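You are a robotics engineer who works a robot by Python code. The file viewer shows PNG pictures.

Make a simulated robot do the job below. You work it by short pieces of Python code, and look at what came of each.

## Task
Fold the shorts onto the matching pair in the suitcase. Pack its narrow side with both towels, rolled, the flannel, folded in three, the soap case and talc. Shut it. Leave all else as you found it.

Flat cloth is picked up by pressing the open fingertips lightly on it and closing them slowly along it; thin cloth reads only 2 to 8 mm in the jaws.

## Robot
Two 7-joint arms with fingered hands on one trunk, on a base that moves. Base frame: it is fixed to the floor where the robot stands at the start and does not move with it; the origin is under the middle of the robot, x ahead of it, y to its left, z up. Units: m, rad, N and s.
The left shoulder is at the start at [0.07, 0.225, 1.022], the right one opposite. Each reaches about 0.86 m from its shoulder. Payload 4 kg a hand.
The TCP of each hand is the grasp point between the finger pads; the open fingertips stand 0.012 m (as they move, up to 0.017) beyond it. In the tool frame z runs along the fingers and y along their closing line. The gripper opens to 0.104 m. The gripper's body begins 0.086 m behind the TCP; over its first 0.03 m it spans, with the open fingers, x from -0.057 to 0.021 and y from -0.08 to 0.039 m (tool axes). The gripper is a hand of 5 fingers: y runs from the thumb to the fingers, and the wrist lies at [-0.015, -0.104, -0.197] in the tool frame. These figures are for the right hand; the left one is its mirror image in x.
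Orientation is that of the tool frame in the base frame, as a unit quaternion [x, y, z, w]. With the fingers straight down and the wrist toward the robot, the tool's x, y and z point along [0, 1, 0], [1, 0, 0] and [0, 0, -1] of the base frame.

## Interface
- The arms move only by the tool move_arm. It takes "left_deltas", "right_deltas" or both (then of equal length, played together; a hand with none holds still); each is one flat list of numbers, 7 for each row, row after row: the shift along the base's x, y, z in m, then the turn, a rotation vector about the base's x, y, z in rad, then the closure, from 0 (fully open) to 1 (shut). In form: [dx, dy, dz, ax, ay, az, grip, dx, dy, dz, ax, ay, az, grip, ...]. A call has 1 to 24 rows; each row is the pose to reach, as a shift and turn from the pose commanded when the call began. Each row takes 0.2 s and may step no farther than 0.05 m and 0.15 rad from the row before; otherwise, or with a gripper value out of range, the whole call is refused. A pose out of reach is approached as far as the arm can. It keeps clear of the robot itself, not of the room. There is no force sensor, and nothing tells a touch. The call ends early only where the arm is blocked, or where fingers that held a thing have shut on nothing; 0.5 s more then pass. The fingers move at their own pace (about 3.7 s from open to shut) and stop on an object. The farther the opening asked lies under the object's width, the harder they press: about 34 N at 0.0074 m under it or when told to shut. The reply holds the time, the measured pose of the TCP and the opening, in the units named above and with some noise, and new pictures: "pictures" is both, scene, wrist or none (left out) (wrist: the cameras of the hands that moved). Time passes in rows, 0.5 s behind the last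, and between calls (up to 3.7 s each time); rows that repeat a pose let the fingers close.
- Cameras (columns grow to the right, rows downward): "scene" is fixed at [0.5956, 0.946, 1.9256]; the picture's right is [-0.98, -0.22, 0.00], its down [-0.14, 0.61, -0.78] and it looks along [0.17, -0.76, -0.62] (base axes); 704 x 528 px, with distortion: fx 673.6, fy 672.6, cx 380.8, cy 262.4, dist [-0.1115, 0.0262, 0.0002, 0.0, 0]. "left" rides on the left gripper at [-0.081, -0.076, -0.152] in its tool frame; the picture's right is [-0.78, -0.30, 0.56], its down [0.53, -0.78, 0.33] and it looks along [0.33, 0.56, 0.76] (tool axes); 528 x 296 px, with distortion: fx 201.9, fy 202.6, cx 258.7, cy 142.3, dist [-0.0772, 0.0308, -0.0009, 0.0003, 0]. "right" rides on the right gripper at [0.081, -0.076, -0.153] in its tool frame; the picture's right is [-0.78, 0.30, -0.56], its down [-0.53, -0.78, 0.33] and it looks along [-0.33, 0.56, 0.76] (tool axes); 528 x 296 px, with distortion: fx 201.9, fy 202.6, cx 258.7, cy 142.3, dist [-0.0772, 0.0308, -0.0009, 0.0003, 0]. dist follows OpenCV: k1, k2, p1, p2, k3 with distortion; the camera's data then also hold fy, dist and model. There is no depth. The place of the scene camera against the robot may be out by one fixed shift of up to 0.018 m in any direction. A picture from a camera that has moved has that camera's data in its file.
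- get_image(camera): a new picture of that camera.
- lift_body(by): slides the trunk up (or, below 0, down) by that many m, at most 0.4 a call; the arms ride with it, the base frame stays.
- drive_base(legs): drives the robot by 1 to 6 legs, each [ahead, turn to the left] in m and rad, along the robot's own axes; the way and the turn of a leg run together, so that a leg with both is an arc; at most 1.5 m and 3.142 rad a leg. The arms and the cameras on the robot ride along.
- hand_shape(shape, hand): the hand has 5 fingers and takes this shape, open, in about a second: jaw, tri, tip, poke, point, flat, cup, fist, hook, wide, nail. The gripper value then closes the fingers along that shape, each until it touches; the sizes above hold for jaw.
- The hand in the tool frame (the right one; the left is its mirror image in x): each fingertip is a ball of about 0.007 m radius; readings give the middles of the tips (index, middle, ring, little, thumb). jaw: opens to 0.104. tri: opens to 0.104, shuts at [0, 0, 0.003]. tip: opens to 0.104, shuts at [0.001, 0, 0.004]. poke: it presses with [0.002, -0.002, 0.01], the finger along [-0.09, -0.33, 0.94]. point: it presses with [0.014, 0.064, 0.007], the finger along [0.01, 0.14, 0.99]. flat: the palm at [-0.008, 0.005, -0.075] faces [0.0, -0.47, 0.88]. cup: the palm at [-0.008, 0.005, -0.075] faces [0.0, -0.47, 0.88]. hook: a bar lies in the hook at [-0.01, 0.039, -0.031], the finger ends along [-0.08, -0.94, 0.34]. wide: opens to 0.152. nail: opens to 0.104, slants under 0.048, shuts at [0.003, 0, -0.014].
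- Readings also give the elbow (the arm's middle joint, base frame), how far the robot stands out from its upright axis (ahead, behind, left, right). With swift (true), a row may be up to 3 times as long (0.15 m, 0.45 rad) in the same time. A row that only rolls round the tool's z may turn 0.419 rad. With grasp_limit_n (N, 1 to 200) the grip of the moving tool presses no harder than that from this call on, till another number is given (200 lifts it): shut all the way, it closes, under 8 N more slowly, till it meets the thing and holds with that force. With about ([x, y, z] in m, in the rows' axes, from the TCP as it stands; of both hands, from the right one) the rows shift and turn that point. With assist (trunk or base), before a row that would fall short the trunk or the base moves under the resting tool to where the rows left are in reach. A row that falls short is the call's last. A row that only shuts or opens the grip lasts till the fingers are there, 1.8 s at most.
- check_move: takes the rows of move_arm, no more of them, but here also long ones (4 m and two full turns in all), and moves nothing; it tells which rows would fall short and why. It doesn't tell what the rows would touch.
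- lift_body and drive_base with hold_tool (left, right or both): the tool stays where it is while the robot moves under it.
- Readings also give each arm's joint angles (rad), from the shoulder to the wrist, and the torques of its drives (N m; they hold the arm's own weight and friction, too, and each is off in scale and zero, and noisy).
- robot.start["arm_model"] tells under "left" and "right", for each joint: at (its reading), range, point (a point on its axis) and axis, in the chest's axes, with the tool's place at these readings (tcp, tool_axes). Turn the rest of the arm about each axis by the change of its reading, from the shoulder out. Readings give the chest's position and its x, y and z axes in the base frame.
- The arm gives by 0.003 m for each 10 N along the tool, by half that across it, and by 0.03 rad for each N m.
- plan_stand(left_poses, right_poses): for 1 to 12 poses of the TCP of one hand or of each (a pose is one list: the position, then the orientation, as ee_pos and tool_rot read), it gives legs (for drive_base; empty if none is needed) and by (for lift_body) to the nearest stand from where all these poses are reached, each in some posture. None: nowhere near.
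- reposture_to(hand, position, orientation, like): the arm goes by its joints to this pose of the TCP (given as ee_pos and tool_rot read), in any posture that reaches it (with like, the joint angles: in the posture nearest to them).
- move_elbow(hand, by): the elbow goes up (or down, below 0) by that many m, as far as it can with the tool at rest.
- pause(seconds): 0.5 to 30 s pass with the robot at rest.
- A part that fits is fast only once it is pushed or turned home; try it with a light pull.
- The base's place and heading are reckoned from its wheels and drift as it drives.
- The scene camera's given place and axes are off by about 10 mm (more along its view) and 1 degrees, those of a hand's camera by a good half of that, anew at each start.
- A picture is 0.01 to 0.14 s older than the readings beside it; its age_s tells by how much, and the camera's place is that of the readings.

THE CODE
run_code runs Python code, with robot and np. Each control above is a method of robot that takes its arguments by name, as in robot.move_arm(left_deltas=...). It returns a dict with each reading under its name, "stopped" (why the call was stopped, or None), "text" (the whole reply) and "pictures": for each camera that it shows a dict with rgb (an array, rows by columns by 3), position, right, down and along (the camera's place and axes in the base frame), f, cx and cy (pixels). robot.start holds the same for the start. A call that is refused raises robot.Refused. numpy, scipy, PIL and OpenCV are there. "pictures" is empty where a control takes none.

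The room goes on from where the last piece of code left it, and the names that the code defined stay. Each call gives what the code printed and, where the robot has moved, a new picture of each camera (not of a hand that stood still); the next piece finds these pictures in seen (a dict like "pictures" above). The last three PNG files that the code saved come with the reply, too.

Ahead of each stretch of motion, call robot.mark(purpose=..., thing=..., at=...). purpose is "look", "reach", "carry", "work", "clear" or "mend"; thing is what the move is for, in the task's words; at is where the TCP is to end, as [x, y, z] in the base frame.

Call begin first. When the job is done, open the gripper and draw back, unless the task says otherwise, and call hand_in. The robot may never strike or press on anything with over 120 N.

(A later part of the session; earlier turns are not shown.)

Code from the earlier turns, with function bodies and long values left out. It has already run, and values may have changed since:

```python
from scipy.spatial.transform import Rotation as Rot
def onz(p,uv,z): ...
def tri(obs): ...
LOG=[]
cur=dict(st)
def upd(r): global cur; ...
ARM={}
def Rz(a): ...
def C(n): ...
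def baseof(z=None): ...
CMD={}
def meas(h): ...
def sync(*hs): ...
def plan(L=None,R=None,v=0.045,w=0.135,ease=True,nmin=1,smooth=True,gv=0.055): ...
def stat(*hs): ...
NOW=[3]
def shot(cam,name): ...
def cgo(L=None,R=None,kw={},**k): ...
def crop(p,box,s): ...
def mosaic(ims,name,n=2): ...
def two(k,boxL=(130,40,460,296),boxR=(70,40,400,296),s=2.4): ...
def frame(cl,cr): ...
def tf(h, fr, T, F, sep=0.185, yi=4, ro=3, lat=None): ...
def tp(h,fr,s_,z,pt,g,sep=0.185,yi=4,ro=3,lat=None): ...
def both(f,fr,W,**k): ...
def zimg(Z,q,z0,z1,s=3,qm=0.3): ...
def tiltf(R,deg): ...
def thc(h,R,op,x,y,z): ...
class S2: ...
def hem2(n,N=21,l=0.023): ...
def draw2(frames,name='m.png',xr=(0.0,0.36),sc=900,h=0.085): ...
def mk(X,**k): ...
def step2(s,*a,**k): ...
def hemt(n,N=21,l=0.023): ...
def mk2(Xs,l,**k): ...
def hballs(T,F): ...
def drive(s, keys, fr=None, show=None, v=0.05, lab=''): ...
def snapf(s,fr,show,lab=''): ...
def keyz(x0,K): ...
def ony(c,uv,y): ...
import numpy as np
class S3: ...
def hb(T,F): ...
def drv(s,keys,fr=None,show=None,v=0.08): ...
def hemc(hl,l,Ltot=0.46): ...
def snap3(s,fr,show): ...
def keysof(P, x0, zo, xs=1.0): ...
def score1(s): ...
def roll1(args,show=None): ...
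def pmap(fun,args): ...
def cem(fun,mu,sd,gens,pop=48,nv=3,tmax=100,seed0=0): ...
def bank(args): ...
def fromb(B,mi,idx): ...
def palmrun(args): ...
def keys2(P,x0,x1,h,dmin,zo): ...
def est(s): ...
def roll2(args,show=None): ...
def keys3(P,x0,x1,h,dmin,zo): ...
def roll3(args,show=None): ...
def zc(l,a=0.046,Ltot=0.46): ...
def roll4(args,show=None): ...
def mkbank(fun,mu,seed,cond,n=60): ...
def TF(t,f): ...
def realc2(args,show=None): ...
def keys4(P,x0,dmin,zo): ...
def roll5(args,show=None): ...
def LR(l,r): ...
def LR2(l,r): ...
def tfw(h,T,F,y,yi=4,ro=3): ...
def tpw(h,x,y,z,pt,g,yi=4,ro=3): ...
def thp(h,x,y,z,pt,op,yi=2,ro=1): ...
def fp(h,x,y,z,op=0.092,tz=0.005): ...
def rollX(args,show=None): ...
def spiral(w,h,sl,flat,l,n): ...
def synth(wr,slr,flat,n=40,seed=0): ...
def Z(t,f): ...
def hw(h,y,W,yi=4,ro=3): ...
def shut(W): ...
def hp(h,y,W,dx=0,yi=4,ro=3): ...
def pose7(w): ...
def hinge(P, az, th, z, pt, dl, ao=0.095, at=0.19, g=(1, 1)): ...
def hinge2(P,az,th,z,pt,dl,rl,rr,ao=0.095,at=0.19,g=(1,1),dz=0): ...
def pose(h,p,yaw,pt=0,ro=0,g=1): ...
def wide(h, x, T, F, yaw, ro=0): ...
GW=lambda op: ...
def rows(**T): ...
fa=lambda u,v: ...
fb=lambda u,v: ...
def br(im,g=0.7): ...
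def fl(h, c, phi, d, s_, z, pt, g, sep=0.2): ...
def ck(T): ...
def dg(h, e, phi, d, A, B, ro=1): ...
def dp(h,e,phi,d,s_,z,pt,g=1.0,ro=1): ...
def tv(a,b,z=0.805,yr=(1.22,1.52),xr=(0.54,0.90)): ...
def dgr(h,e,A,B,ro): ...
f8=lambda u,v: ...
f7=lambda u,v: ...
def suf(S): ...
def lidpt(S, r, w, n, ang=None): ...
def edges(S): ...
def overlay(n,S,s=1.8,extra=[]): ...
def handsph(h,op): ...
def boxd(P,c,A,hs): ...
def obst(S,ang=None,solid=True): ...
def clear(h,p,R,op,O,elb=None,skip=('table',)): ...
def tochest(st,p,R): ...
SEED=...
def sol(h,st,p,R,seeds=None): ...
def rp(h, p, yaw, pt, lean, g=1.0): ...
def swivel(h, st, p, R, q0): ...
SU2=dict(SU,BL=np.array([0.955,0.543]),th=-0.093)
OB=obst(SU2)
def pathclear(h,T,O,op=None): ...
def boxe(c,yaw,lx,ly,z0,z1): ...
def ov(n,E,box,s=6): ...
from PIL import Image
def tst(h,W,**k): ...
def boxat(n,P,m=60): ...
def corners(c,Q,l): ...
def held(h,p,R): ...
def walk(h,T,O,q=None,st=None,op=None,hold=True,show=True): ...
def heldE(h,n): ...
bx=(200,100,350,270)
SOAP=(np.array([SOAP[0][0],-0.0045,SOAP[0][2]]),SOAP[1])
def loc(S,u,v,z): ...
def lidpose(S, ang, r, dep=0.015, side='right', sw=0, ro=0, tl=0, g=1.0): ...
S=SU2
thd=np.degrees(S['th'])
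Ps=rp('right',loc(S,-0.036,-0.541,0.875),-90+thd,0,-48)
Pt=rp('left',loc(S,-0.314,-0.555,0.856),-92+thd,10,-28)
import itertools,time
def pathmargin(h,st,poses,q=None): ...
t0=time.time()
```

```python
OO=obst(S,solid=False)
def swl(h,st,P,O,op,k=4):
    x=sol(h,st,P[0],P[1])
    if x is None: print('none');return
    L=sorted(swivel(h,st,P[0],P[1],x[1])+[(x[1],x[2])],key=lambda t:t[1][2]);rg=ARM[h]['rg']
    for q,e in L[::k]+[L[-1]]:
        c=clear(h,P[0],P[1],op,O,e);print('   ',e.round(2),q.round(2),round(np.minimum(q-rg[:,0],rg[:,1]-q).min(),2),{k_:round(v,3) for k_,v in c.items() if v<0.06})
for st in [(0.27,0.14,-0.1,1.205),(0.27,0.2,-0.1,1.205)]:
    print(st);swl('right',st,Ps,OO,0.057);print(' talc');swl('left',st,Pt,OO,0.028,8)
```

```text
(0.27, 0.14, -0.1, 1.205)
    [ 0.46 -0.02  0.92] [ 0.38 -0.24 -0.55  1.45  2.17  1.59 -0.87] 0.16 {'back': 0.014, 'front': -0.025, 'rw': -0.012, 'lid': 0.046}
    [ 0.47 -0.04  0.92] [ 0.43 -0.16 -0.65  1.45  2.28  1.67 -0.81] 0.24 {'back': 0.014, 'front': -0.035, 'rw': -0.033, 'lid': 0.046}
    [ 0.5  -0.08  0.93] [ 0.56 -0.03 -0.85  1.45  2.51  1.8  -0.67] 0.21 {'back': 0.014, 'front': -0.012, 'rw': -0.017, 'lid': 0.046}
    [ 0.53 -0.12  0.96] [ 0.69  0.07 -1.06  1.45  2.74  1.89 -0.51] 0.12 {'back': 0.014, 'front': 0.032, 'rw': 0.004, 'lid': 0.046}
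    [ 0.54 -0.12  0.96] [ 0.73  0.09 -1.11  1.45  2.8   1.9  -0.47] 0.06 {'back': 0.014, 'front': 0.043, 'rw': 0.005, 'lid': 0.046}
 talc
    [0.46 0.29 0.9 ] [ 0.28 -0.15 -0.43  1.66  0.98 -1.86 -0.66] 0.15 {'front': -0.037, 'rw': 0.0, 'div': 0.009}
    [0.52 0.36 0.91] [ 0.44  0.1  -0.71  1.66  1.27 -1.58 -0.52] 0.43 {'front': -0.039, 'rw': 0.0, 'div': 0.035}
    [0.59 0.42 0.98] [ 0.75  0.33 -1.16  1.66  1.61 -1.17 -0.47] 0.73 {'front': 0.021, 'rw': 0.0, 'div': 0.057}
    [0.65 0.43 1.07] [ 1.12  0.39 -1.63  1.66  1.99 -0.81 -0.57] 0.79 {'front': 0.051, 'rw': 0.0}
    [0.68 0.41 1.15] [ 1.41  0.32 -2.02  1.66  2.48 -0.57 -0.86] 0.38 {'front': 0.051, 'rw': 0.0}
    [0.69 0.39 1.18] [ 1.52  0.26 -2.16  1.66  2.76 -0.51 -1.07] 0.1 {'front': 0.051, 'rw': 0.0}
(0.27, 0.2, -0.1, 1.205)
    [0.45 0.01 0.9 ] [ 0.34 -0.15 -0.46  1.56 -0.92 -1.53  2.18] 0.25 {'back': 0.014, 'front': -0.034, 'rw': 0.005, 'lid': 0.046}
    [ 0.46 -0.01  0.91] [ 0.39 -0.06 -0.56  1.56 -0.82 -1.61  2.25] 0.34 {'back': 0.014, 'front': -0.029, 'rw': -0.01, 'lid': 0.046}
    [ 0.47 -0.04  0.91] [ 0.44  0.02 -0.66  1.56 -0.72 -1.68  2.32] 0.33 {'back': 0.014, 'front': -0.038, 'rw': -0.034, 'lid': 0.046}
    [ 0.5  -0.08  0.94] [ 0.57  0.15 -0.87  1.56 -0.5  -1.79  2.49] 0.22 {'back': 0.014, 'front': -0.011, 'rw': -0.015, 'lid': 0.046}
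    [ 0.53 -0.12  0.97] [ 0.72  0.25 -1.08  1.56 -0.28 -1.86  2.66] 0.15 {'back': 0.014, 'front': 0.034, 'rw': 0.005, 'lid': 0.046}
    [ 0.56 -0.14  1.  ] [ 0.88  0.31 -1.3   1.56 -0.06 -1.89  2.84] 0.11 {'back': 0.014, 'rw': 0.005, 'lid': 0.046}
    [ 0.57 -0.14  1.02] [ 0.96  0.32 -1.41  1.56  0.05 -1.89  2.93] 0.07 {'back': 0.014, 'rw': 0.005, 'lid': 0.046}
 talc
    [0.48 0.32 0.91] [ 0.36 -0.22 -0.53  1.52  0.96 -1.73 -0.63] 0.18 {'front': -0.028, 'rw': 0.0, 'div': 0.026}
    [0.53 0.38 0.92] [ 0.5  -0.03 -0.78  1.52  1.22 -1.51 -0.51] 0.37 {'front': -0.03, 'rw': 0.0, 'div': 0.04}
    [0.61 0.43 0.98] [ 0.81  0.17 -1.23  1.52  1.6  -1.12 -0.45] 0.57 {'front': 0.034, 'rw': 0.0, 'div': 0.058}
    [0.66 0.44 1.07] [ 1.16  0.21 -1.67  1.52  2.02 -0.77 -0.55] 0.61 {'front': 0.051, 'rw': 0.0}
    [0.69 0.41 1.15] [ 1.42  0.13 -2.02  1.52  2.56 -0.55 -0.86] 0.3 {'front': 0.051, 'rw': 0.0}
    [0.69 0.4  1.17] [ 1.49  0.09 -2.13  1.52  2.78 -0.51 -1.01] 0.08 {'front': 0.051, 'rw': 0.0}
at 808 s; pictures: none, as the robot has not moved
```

```python
def bestpost(h,st,P,O,op,zmin=1.02):
    x=sol(h,st,P[0],P[1])
    if x is None: return None
    rg=ARM[h]['rg'];L=swivel(h,st,P[0],P[1],x[1])+[(x[1],x[2])]
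    L=[(np.minimum(q-rg[:,0],rg[:,1]-q).min(),e,q) for q,e in L if e[2]>=zmin]
    return max(L,key=lambda t:t[0]) if L else None
Ps=rp('right',loc(S,-0.036,-0.541,0.875),-88+thd,0,-42)
t0=time.time()
for x,y,th,cz in [(x,y,th,cz) for x in(0.28,0.33) for y,th in[(0.22,-0.1),(0.3,-0.1),(0.38,-0.1),(0.3,-0.3),(0.4,-0.3),(0.48,-0.4)] for cz in(1.205,1.28)]:
    st=(x,y,th,cz)
    a=bestpost('right',st,Ps,OO,0.057);b=bestpost('left',st,Pt,OO,0.028)
    best={}
    for side in('right','left'):
        for r,sw,tl in [(0.32,0,0),(0.32,-20,0),(0.32,0,12),(0.27,-15,10)]:
            m=pathmargin(side,st,[lidpose(S,a_,r,side=side,sw=sw,tl=tl) for a_ in(105,80,55,30,4)])
            if m and m[0]>best.get(side,(0,))[0]: best[side]=(round(m[0],2),r,sw,tl)
    print(st,'soap',a and (round(a[0],2),a[1].round(2)),'talc',b and round(b[0],2),best)
print(time.time()-t0)
```

```text
(0.28, 0.22, -0.1, 1.205) soap (np.float64(0.12), array([ 0.58, -0.15,  1.04])) talc 0.56 {'right': (np.float64(0.32), 0.27, -15, 10)}
(0.28, 0.22, -0.1, 1.28) soap (np.float64(0.29), array([ 0.52, -0.1 ,  1.03])) talc 0.51 {'right': (np.float64(0.31), 0.27, -15, 10)}
(0.28, 0.3, -0.1, 1.205) soap (np.float64(0.24), array([ 0.54, -0.12,  1.04])) talc 0.31 {'right': (np.float64(0.08), 0.32, 0, 0), 'left': (np.float64(0.04), 0.32, 0, 0)}
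(0.28, 0.3, -0.1, 1.28) soap (np.float64(0.42), array([ 0.48, -0.06,  1.02])) talc 0.25 {'right': (np.float64(0.03), 0.32, 0, 0), 'left': (np.float64(0.06), 0.32, 0, 0)}
(0.28, 0.38, -0.1, 1.205) soap (np.float64(0.39), array([ 0.49, -0.07,  1.02])) talc None {'left': (np.float64(0.17), 0.32, 0, 0)}
(0.28, 0.38, -0.1, 1.28) soap (np.float64(0.57), array([ 0.45, -0.01,  1.02])) talc None {'left': (np.float64(0.26), 0.32, -20, 0)}
(0.28, 0.3, -0.3, 1.205) soap (np.float64(0.32), array([ 0.51, -0.1 ,  1.03])) talc 0.57 {'left': (np.float64(0.05), 0.32, -20, 0)}
(0.28, 0.3, -0.3, 1.28) soap (np.float64(0.52), array([ 0.46, -0.03,  1.02])) talc 0.52 {'left': (np.float64(0.03), 0.32, -20, 0)}
(0.28, 0.4, -0.3, 1.205) soap (np.float64(0.5), array([ 0.46, -0.04,  1.02])) talc 0.24 {'left': (np.float64(0.42), 0.27, -15, 10)}
(0.28, 0.4, -0.3, 1.28) soap (np.float64(0.64), array([0.44, 0.02, 1.03])) talc 0.15 {'left': (np.float64(0.3), 0.27, -15, 10)}
(0.28, 0.48, -0.4, 1.205) soap (np.float64(0.66), array([0.43, 0.04, 1.02])) talc 0.03 {'left': (np.float64(0.31), 0.32, 0, 12)}
(0.28, 0.48, -0.4, 1.28) soap (np.float64(0.7), array([0.43, 0.08, 1.05])) talc None {'left': (np.float64(0.44), 0.27, -15, 10)}
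(0.33, 0.22, -0.1, 1.205) soap None talc 0.57 {'right': (np.float64(0.41), 0.27, -15, 10), 'left': (np.float64(0.07), 0.32, -20, 0)}
(0.33, 0.22, -0.1, 1.28) soap (np.float64(0.19), array([ 0.54, -0.13,  1.02])) talc 0.54 {'right': (np.float64(0.36), 0.27, -15, 10), 'left': (np.float64(0.04), 0.32, -20, 0)}
(0.33, 0.3, -0.1, 1.205) soap (np.float64(0.15), array([ 0.57, -0.14,  1.04])) talc 0.33 {'right': (np.float64(0.03), 0.32, -20, 0), 'left': (np.float64(0.1), 0.32, 0, 12)}
(0.33, 0.3, -0.1, 1.28) soap (np.float64(0.32), array([ 0.51, -0.09,  1.02])) talc 0.29 {'right': (np.float64(0.06), 0.32, -20, 0), 'left': (np.float64(0.06), 0.32, -20, 0)}
(0.33, 0.38, -0.1, 1.205) soap (np.float64(0.32), array([ 0.51, -0.1 ,  1.03])) talc 0.06 {'left': (np.float64(0.41), 0.27, -15, 10)}
(0.33, 0.38, -0.1, 1.28) soap (np.float64(0.5), array([ 0.46, -0.04,  1.02])) talc None {'left': (np.float64(0.39), 0.27, -15, 10)}
(0.33, 0.3, -0.3, 1.205) soap (np.float64(0.22), array([ 0.54, -0.12,  1.03])) talc 0.57 {'right': (np.float64(0.05), 0.32, 0, 0), 'left': (np.float64(0.11), 0.27, -15, 10)}
(0.33, 0.3, -0.3, 1.28) soap (np.float64(0.4), array([ 0.49, -0.07,  1.02])) talc 0.53 {'right': (np.float64(0.06), 0.32, 0, 0), 'left': (np.float64(0.07), 0.27, -15, 10)}
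(0.33, 0.4, -0.3, 1.205) soap (np.float64(0.42), array([ 0.48, -0.07,  1.02])) talc 0.25 {'left': (np.float64(0.31), 0.27, -15, 10)}
(0.33, 0.4, -0.3, 1.28) soap (np.float64(0.58), array([ 0.45, -0.01,  1.02])) talc 0.19 {'left': (np.float64(0.31), 0.27, -15, 10)}
(0.33, 0.48, -0.4, 1.205) soap (np.float64(0.59), array([0.44, 0.01, 1.02])) talc 0.08 {'left': (np.float64(0.18), 0.32, 0, 12)}
(0.33, 0.48, -0.4, 1.28) soap (np.float64(0.75), array([0.43, 0.07, 1.03])) talc None {'left': (np.float64(0.28), 0.27, -15, 10)}
9.681156158447266
at 808 s; pictures: none, as the robot has not moved
```

```python
from scipy.optimize import fsolve
def simlegs(b,legs,n=12):
    x,y,t=b[:3];out=[(x,y,t)]
    for d,a in legs:
        for k in range(n):
            x+=d/n*np.cos(t+a/n/2);y+=d/n*np.sin(t+a/n/2);t+=a/n;out.append((x,y,t))
    return np.array(out)
b0=baseof();tg=(0.285,0.39,-0.38)
mk=lambda v:[[-v[0],-0.8],[0.25,-0.75],[v[1],0],[0.10,tg[2]-b0[2]+1.55]]
v=fsolve(lambda v:simlegs(b0,mk(v))[-1][:2]-tg[:2],[0.3,0.3]);legs=[[round(float(a),3),round(float(c),3)] for a,c in mk(v)];print(legs)
path=simlegs(b0,legs)
mn={}
for x,y,t in path:
    Q=Rz(t-b0[2]);f=lambda p:Q@(np.array(p)-[b0[0],b0[1],0])+[x,y,0]
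    for h in('left','right'):
        p,R=meas(h);c=clear(h,f(p),Q@R,0.05,OB,f(cur[h+'_elbow']),skip=())
        for k in c: mn[h,k]=min(mn.get((h,k),9),round(c[k],3),round(float(boxd(held(h,f(p),Q@R),*OB[k]).min()),3))
print(mn);print(path[::6].round(2))
st=(*tg,1.205)
print(bestpost('right',st,Ps,OO,0.057),bestpost('left',st,Pt,OO,0.028))
for r,sw,tl in [(0.32,0,12),(0.27,-15,10),(0.3,-15,15),(0.3,0,20)]:
    m=pathmargin('left',st,[lidpose(S,a_,r,side='left',sw=sw,tl=tl) for a_ in(105,80,55,30,4)]);print(r,sw,tl,m and (round(m[0],2),m[1][-1].round(2)))
```

```text
[[-0.326, -0.8], [0.25, -0.75], [0.302, 0.0], [0.1, 1.232]]
{('left', 'case'): 0.061, ('left', 'lid'): 0.154, ('left', 'wall'): 0.314, ('left', 'table'): 0.181, ('right', 'case'): 0.058, ('right', 'lid'): 0.071, ('right', 'wall'): 0.314, ('right', 'table'): 0.177}
[[ 0.45  0.86 -0.06]
 [ 0.29  0.9  -0.46]
 [ 0.17  1.   -0.86]
 [ 0.23  0.89 -1.24]
 [ 0.25  0.77 -1.61]
 [ 0.24  0.62 -1.61]
 [ 0.23  0.47 -1.61]
 [ 0.25  0.42 -1.  ]
 [ 0.29  0.39 -0.38]]
(np.float64(0.474468863375177), array([ 0.4666, -0.0401,  1.0288]), array([ 0.9524,  0.3872, -1.2568,  1.4505,  0.0673, -1.5017,  2.5275])) (np.float64(0.3927886736107152), array([0.7022, 0.4409, 1.0654]), array([ 1.1344, -0.0086, -1.5898,  1.1682,  1.9389, -0.6952, -0.4008]))
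0.32 0 12 (np.float64(0.18), array([0.37, 0.69, 0.9 ]))
0.27 -15 10 (np.float64(0.37), array([0.36, 0.67, 0.9 ]))
0.3 -15 15 (np.float64(0.08), array([0.56, 0.88, 1.19]))
0.3 0 20 (np.float64(0.1), array([0.38, 0.75, 0.93]))
at 808 s; pictures: none, as the robot has not moved
```

```python
robot.mark(purpose='carry',thing='soap case and talc',at=[0.64,0.03,1.03])
r=upd(robot.drive_base(legs=legs));sync();NOW[0]+=1;print(r['stopped'],np.round(baseof(),3));stat()
a,b=two(194,(0,0,528,296),(0,0,528,296),1.6);s=shot('scene','S194')
mosaic([overlay('L194',SU2,1.8),overlay('R194',SU2,1.8)],'m2.png')
```

```text
None [ 0.294  0.392 -0.363  1.205]
left pos [0.7556 0.2901 1.0401] err [0. 0. 0.] rot [0. 0. 0.] open 0.0246 q [1.395, 0.782, -1.265, 2.178, 1.206, -1.197, 0.159] tq [16.06, -0.74, 8.14, 1.07, -0.21, 0.71, 0.21] elb [0.746, 0.695, 1.167]
right pos [0.655  0.0379 1.0295] err [0. 0. 0.] rot [0. 0. 0.] open 0.0526 q [1.936, 0.698, -1.901, 2.169, 1.248, -1.773, 2.032] tq [13.07, -1.87, 4.33, -0.37, -0.9, -0.85, 0.0] elb [0.443, -0.117, 1.293]
t 817.2 chest [0.294, 0.3915, 1.2051]
at 817 s; pictures: scene, right, left, m.png, m2.png
```

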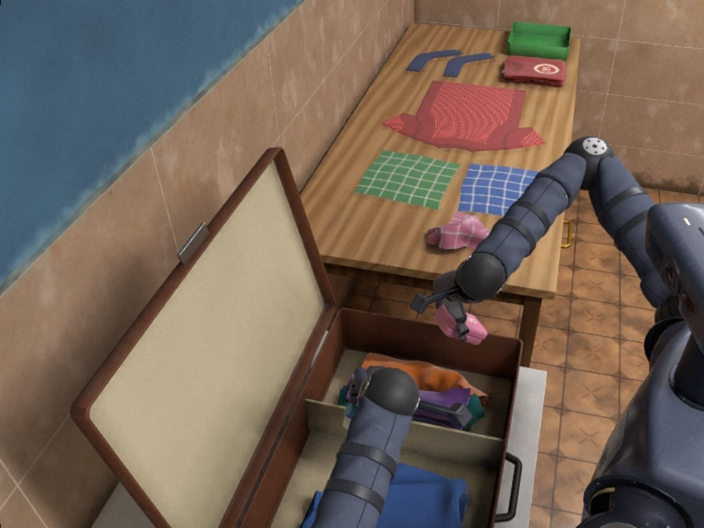

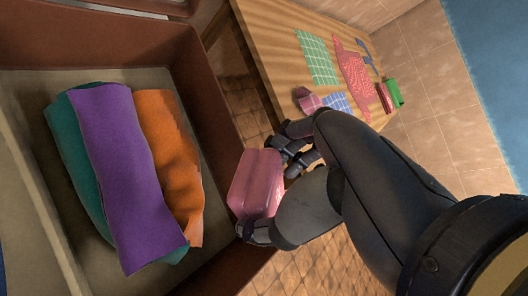

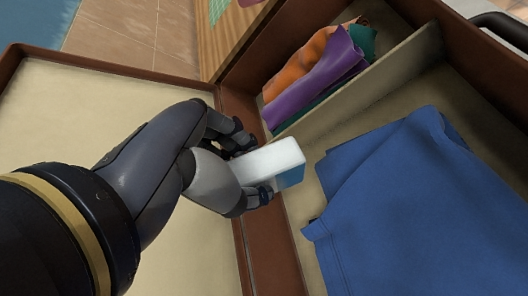

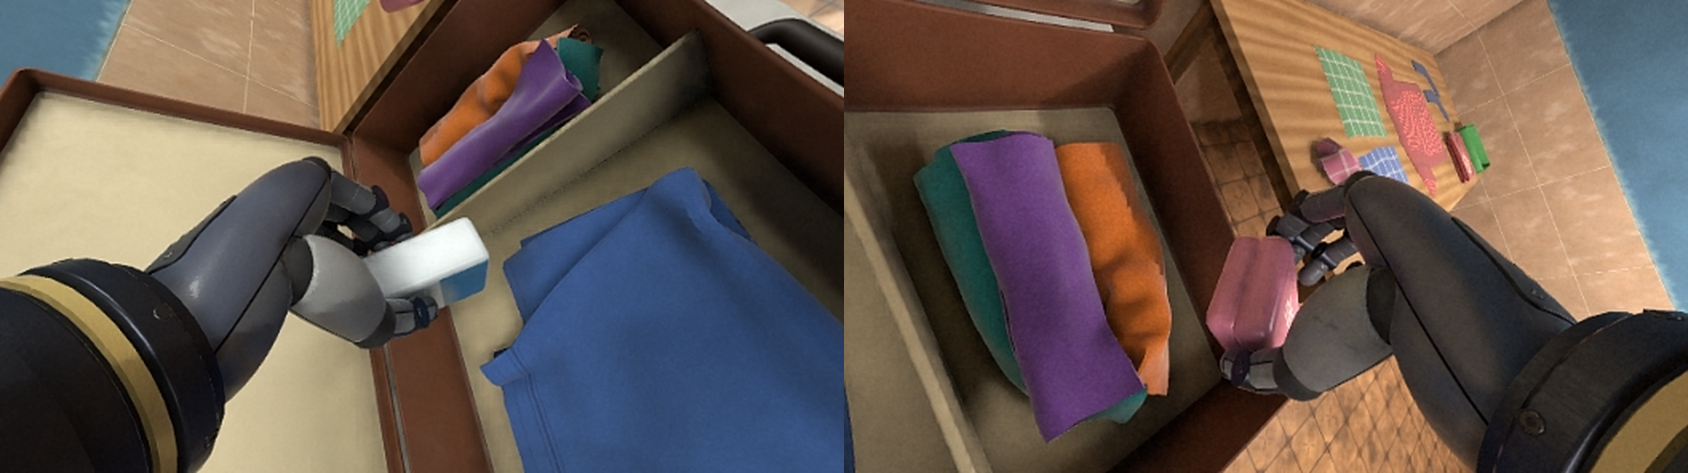

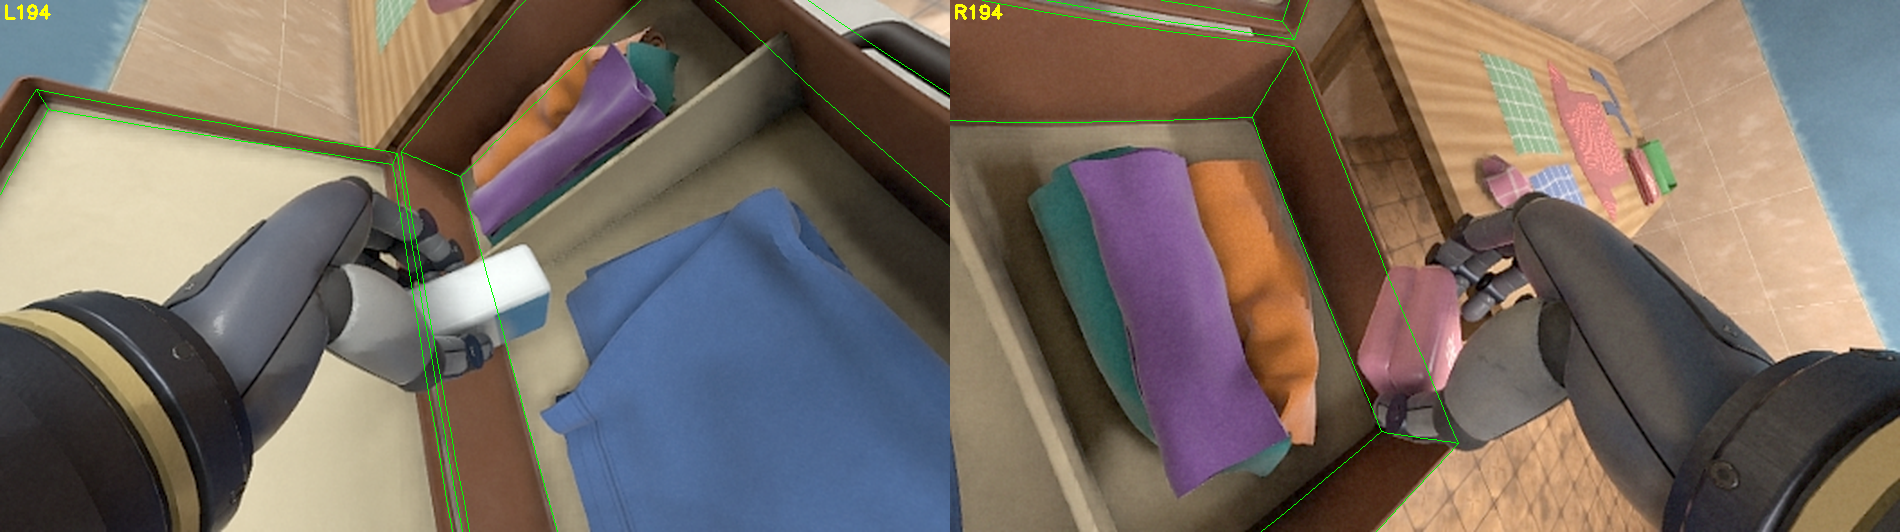

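```python
Image.fromarray(br(crop(C('R194'),(0,0,300,296),4),0.6)).save('a.png')
Image.fromarray(br(crop(C('L194'),(0,0,528,296),3),0.6)).save('b.png')
```

```text
at 817 s; pictures: a.png, b.png
```

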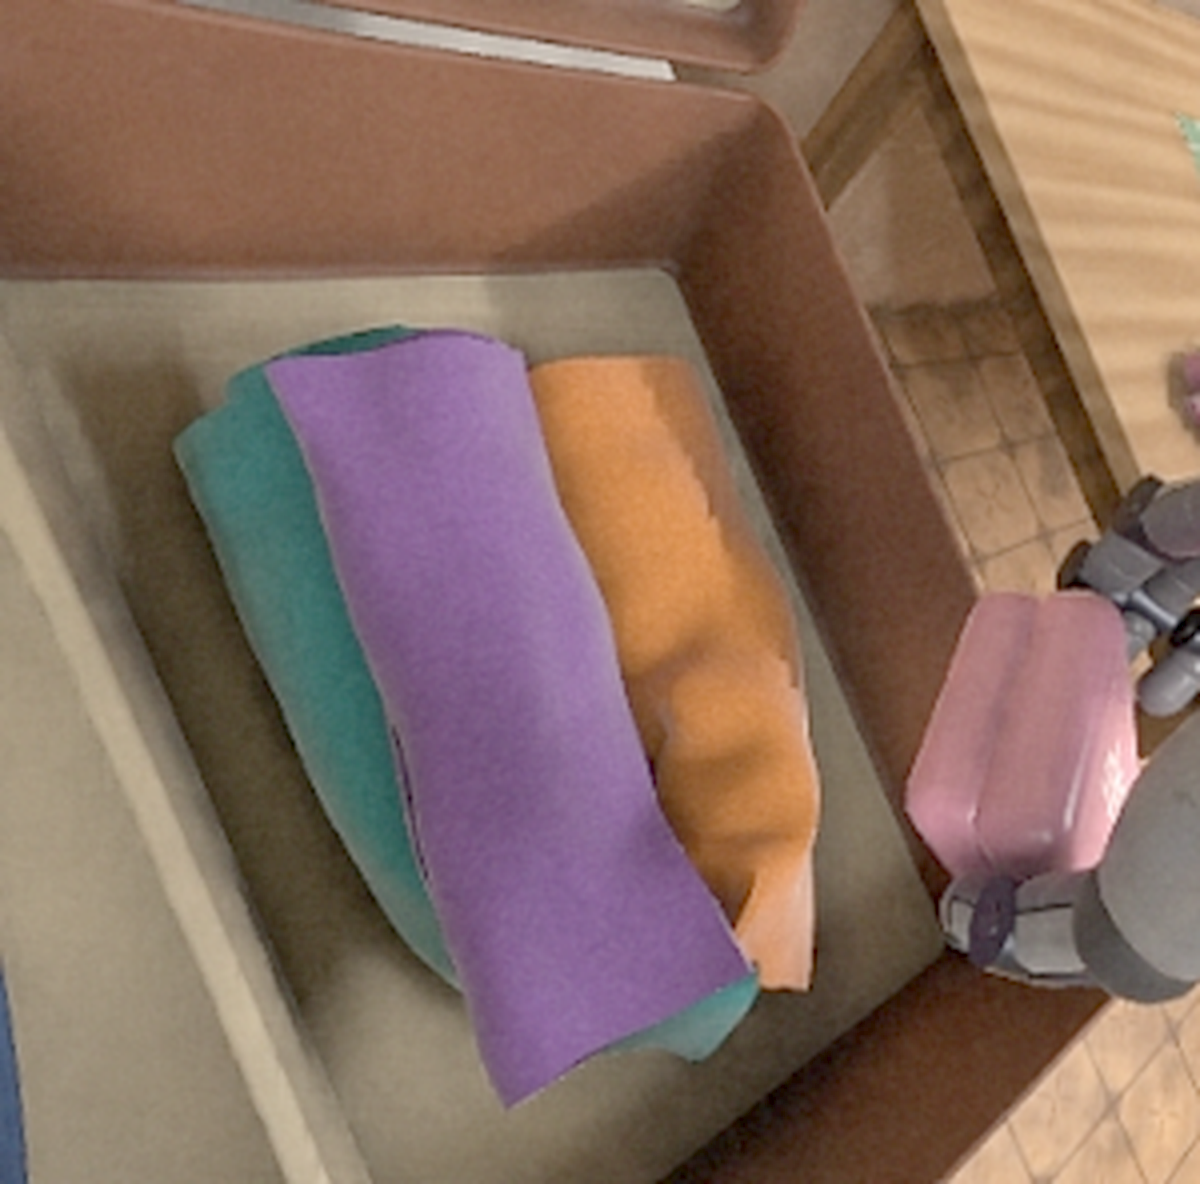

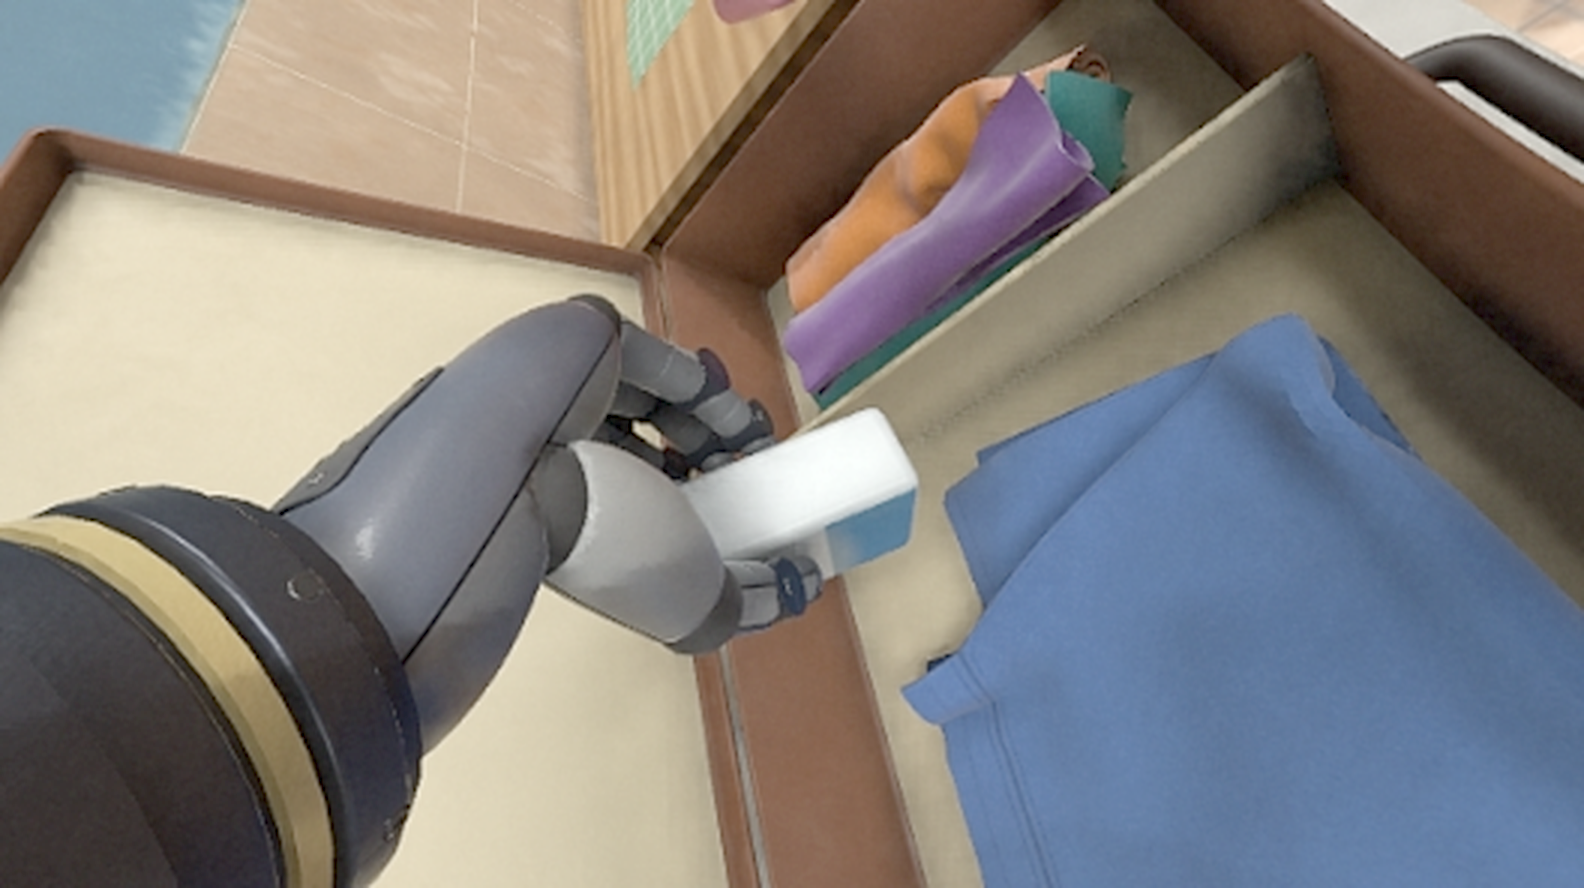

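```python
Rr=C('R194');Ll=C('L194');f4=lambda L:(np.array(L,float)+0.5)/4-0.5;f3=lambda L:(np.array(L,float)+0.5)/3-0.5
def tl_(P,S=SU2):
    o,e1,e2=suf(S);P=np.atleast_2d(P);return np.c_[(P-o)@e1,(P-o)@e2,P[:,2]].round(3)
for nm,L,z in [('back floor',[(0,280),(330,277),(668,266)],0.812),('right floor',[(700,345),(790,575),(900,830),(945,945)],0.812),('front floor',[(945,950),(800,1065),(665,1184)],0.812),('rim right',[(805,160),(900,390),(985,590)],0.92),('rim back',[(300,32),(680,82)],0.92),('rim front',[(1105,1000),(945,1184)],0.92),('orange far',[(532,366),(600,356),(690,360)],0.85),('orange side',[(740,520),(795,620),(818,800),(810,988)],0.835),('flannel far',[(267,365),(430,330),(520,352)],0.87),('div',[(0,480),(150,820),(300,1184)],0.895)]:
    print(nm,tl_(onz(Rr,f4(L),z)).tolist())
for nm,L,z in [('back floor',[(768,292),(850,600),(925,885)],0.812),('right floor',[(985,75),(1060,0)],0.812),('front floor',[(1155,0),(1243,90),(1340,180),(1584,412)],0.812),('rim right',[(665,245),(780,115),(895,0)],0.92),('rim front',[(1320,0),(1450,100),(1584,200)],0.92),('rim back',[(665,262),(735,660),(772,885)],0.92)]:
    print('L',nm,tl_(onz(Ll,f3(L),z)).tolist())
for nm,a_,b_ in [('corner',(668,266),(768,290)),('fl near r',(755,975),(1021,72)),('fl far l',(267,365),(810,393)),('teal near',(705,1060),(1133,93))]:
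    X,e=tri([(Rr,f4([a_])),(Ll,f3([b_]))]);print(nm,tl_(X),e.round(4))
```

```text
back floor [[-0.01, -0.393, 0.812], [-0.009, -0.471, 0.812], [-0.009, -0.606, 0.812]]
right floor [[-0.052, -0.607, 0.812], [-0.174, -0.605, 0.812], [-0.31, -0.607, 0.812], [-0.372, -0.605, 0.812]]
front floor [[-0.374, -0.603, 0.812], [-0.373, -0.519, 0.812], [-0.377, -0.457, 0.812]]
rim right [[-0.025, -0.623, 0.92], [-0.128, -0.624, 0.92], [-0.217, -0.625, 0.92]]
rim back [[0.003, -0.468, 0.92], [0.005, -0.58, 0.92]]
rim front [[-0.385, -0.601, 0.92], [-0.388, -0.512, 0.92]]
orange far [[-0.07, -0.516, 0.85], [-0.069, -0.542, 0.85], [-0.075, -0.579, 0.85]]
orange side [[-0.146, -0.58, 0.835], [-0.196, -0.587, 0.835], [-0.273, -0.563, 0.835], [-0.34, -0.528, 0.835]]
flannel far [[-0.07, -0.438, 0.87], [-0.063, -0.482, 0.87], [-0.074, -0.507, 0.87]]
div [[-0.106, -0.385, 0.895], [-0.19, -0.384, 0.895], [-0.282, -0.383, 0.895]]
L back floor [[-0.011, -0.603, 0.812], [-0.009, -0.294, 0.812], [-0.007, -0.109, 0.812]]
L right floor [[-0.274, -0.606, 0.812], [-0.339, -0.607, 0.812]]
L front floor [[-0.374, -0.545, 0.812], [-0.372, -0.451, 0.812], [-0.374, -0.375, 0.812], [-0.372, -0.244, 0.812]]
L rim right [[0.002, -0.627, 0.92], [-0.159, -0.614, 0.92], [-0.268, -0.595, 0.92]]
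L rim front [[-0.384, -0.387, 0.92], [-0.383, -0.326, 0.92], [-0.382, -0.28, 0.92]]
L rim back [[0.006, -0.609, 0.92], [0.005, -0.261, 0.92], [0.008, -0.139, 0.92]]
corner [[-0.009 -0.608  0.81 ]] [0.0011 0.0011]
fl near r [[-0.3   -0.49   0.899]] [0.0018 0.0018]
fl far l [[-0.063 -0.439  0.856]] [0.001 0.001]
teal near [[-0.335 -0.481  0.836]] [0.0021 0.0021]
at 817 s; pictures: none, as the robot has not moved
```

```python
S=dict(SU2);S['top']=0.923;OO=obst(S,solid=False)
o,e1,e2=suf(S);ez=np.array([0,0,1.])
# soap axes: long (toward the near end), width, top normal.  On end: near end up
def soap_pose(u,v,zb,tilt=0):
    t=np.radians(tilt);a1=np.cos(t)*ez+np.sin(t)*e1;a2=e2;Q=np.c_[a1,a2,np.cross(a1,a2)]
    R=Q@SOAP[1].T;c=loc(S,u,v,zb+0.045*np.cos(t)+0.012*np.sin(t));return (c-R@SOAP[0],R,1.0)
print(SOAP[1].round(2),SOAP[0])
Ps=soap_pose(-0.033,-0.545,0.812,3);print(Ps[0],Ps[1].T.round(2),tl_(Ps[0]),tl_(held('right',*Ps[:2])))
print(tl_(np.array(cur['right_fingertips'])@Ps[1].T+Ps[0]))
Rw=[(Ps[0]+[-0.06,0.005,0.13],(Rot.from_matrix(CMD['right'][1])*Rot.from_rotvec(0.8*(Rot.from_matrix(CMD['right'][1]).inv()*Rot.from_matrix(Ps[1])).as_rotvec())).as_matrix(),1.0),(Ps[0]+[-0.005,0,0.06],Ps[1],1.0)]
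T=plan(R=Rw+[Ps],v=0.04,w=0.11);walk('right',T,OO,op=0.057);print(ck(T)['text'][:300])
```

```text
[[ 0.72 -0.03 -0.7 ]
 [ 0.   -1.    0.05]
 [-0.7  -0.04 -0.72]] [-0.0125 -0.0045  0.0122]
[ 0.8717 -0.0011  0.875 ] [[ 0.73 -0.1   0.68]
 [-0.14 -0.99  0.  ]
 [ 0.67 -0.1  -0.73]] [[-0.032 -0.549  0.875]] [[-0.018 -0.574  0.812]
 [-0.052 -0.574  0.814]
 [-0.018 -0.517  0.812]
 [-0.052 -0.517  0.814]
 [-0.014 -0.574  0.902]
 [-0.048 -0.574  0.903]
 [-0.014 -0.517  0.902]
 [-0.048 -0.516  0.903]]
[[-0.027 -0.58   0.877]
 [-0.04  -0.58   0.865]
 [-0.055 -0.577  0.856]
 [-0.073 -0.574  0.855]
 [-0.029 -0.508  0.874]]
[0.663 0.035 1.029] 0.25 2.16 [ 0.44 -0.12  1.29] {'back': 0.227, 'front': 0.147, 'lw': 0.446, 'rw': 0.103, 'div': 0.165, 'lid': 0.228, 'wall': 0.491, 'table': 0.217} [0.224, 0.101, 0.492, 0.063, 0.161, 0.229, 0.513, 0.176]
[0.679 0.03  1.029] 0.27 2.14 [ 0.44 -0.12  1.29] {'back': 0.213, 'front': 0.161, 'lw': 0.457, 'rw': 0.101, 'div': 0.166, 'lid': 0.217, 'wall': 0.479, 'table': 0.216} [0.211, 0.115, 0.496, 0.06, 0.158, 0.214, 0.497, 0.173]
[0.697 0.025 1.027] 0.29 2.12 [ 0.44 -0.12  1.28] {'back': 0.199, 'front': 0.177, 'lw': 0.467, 'rw': 0.099, 'div': 0.165, 'lid': 0.204, 'wall': 0.468, 'table': 0.214} [0.198, 0.128, 0.501, 0.056, 0.155, 0.198, 0.48, 0.168]
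[0.716 0.02  1.025] 0.31 2.08 [ 0.45 -0.12  1.28] {'back': 0.184, 'front': 0.191, 'lw': 0.476, 'rw': 0.095, 'div': 0.165, 'lid': 0.187, 'wall': 0.456, 'table': 0.212} [0.185, 0.144, 0.504, 0.053, 0.152, 0.181, 0.462, 0.163]
[0.735 0.016 1.022] 0.33 2.04 [ 0.45 -0.12  1.27] {'back': 0.168, 'front': 0.201, 'lw': 0.48, 'rw': 0.09, 'div': 0.164, 'lid': 0.169, 'wall': 0.444, 'table': 0.209} [0.171, 0.164, 0.508, 0.049, 0.148, 0.163, 0.444, 0.158]
[0.756 0.012 1.019] 0.35 2.0 [ 0.46 -0.11  1.26] {'back': 0.151, 'front': 0.209, 'lw': 0.475, 'rw': 0.084, 'div': 0.162, 'lid': 0.15, 'wall': 0.431, 'table': 0.205} [0.149, 0.187, 0.51, 0.045, 0.145, 0.145, 0.426, 0.153]
[0.777 0.009 1.014] 0.37 1.95 [ 0.47 -0.11  1.25] {'back': 0.133, 'front': 0.212, 'lw': 0.468, 'rw': 0.077, 'div': 0.16, 'lid': 0.131, 'wall': 0.417, 'table': 0.198} [0.123, 0.211, 0.513, 0.041, 0.142, 0.127, 0.407, 0.148]
[0.798 0.006 1.009] 0.32 1.89 [ 0.48 -0.1   1.25] {'back': 0.116, 'front': 0.217, 'lw': 0.459, 'rw': 0.069, 'div': 0.157, 'lid': 0.11, 'wall': 0.397, 'table': 0.19} [0.097, 0.237, 0.513, 0.038, 0.139, 0.108, 0.388, 0.142]
[0.823 0.003 0.999] 0.22 1.8 [ 0.49 -0.09  1.23] {'back': 0.093, 'front': 0.224, 'lw': 0.447, 'rw': 0.057, 'div': 0.152, 'lid': 0.086, 'wall': 0.375, 'table': 0.177} [0.067, 0.268, 0.511, 0.033, 0.135, 0.079, 0.367, 0.133]
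[0.85 0.   0.97] 0.13 1.68 [ 0.51 -0.08  1.21] {'back': 0.055, 'front': 0.209, 'lw': 0.428, 'rw': 0.03, 'div': 0.136, 'lid': 0.054, 'wall': 0.349, 'table': 0.146} [0.035, 0.3, 0.51, 0.03, 0.129, 0.051, 0.342, 0.105]
[ 0.867 -0.001  0.934] 0.03 1.57 [ 0.52 -0.07  1.18] {'back': 0.019, 'front': 0.181, 'lw': 0.409, 'rw': 0.005, 'div': 0.111, 'lid': 0.031, 'wall': 0.334, 'table': 0.108} [0.015, 0.323, 0.509, 0.033, 0.128, 0.032, 0.329, 0.071]
[ 0.871 -0.001  0.895] 0.03 1.49 [ 0.52 -0.06  1.15] {'back': 0.012, 'front': 0.151, 'lw': 0.397, 'rw': -0.002, 'div': 0.088, 'lid': 0.035, 'wall': 0.33, 'table': 0.069} [0.006, 0.327, 0.509, 0.033, 0.128, 0.019, 0.324, 0.031]
[ 0.872 -0.001  0.875] 0.03 1.45 [ 0.52 -0.06  1.13] {'back': 0.012, 'front': 0.135, 'lw': 0.393, 'rw': -0.003, 'div': 0.075, 'lid': 0.045, 'wall': 0.33, 'table': 0.049} [0.006, 0.328, 0.508, 0.034, 0.127, 0.029, 0.324, 0.011]
every row is in reach
right fingertips at the last pose, as now bent (base frame): [[0.874, -0.031, 0.876], [0.862, -0.03, 0.865], [0.847, -0.025, 0.856], [0.829, -0.021, 0.856], [0.88, 0.04, 0.873]]
at 817 s; pictures: scene
```

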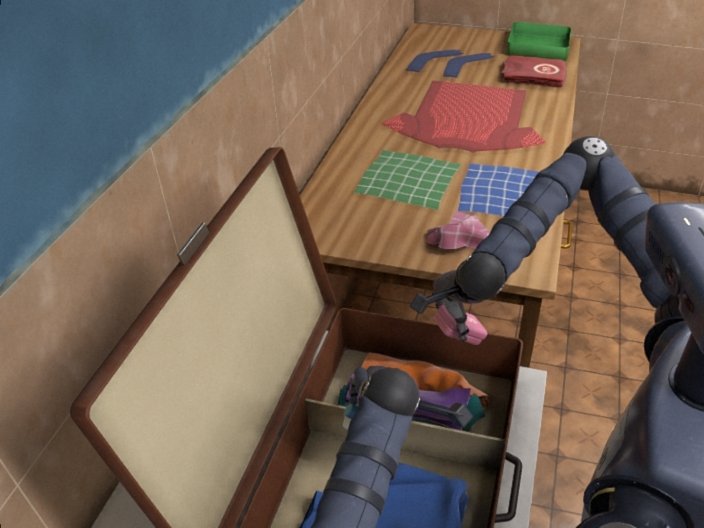

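```python
Ps=soap_pose(-0.035,-0.535,0.812,3)
def mixR(A,B,t): return (Rot.from_matrix(A)*Rot.from_rotvec(t*(Rot.from_matrix(A).inv()*Rot.from_matrix(B)).as_rotvec())).as_matrix()
Rw=[(Ps[0]+[-0.06,0.005,0.125],mixR(CMD['right'][1],Ps[1],0.8),1.0),(Ps[0]+[-0.004,0,0.05],Ps[1],1.0)]
robot.mark(purpose='carry',thing='soap case',at=Ps[0].round(3).tolist())
ok=cgo(R=Rw,v=0.035,w=0.11);print(ok);stat('right');print(cur['right_fingertips'])
a,b=two(195,(150,0,450,200),(100,40,400,296),3)
def ovh(h,n,box,s,extra=[]): return ov(n,heldE(h,n)+extra,box,s)
fl=[(loc(S,-0.009,-0.606,0.812),loc(S,-0.009,-0.40,0.812)),(loc(S,-0.009,-0.606,0.812),loc(S,-0.2,-0.606,0.812))]
c=held('right',*Ps[:2]);tgE=[(c[i],c[j]) for i in range(4) for j in range(i+1,4) if bin(i^j).count('1')==1]
mosaic([ovh('right','L195',(200,20,360,160),6,fl+tgE),ovh('right','R195',(140,100,340,280),4.6,fl+tgE)],'m2.png')
```

```text
True
right pos [0.8668 0.0098 0.9253] err [0.1 0.7 0.3] rot [0.001 0.003 0.001] open 0.0518 q [1.375, 0.443, -1.747, 1.566, 0.473, -1.585, 2.892] tq [16.73, -1.09, 5.14, 0.9, -1.32, -0.82, -0.06] elb [0.515, -0.066, 1.143]
t 820.7 chest [0.2942, 0.3919, 1.2052]
[[0.0058, 0.0301, 0.0035], [-0.0117, 0.0313, 0.0035], [-0.028, 0.0283, -0.0003], [-0.0422, 0.0261, -0.0118], [0.0004, -0.0415, 0.0021]]
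at 821 s; pictures: scene, right, m.png, m2.png
```

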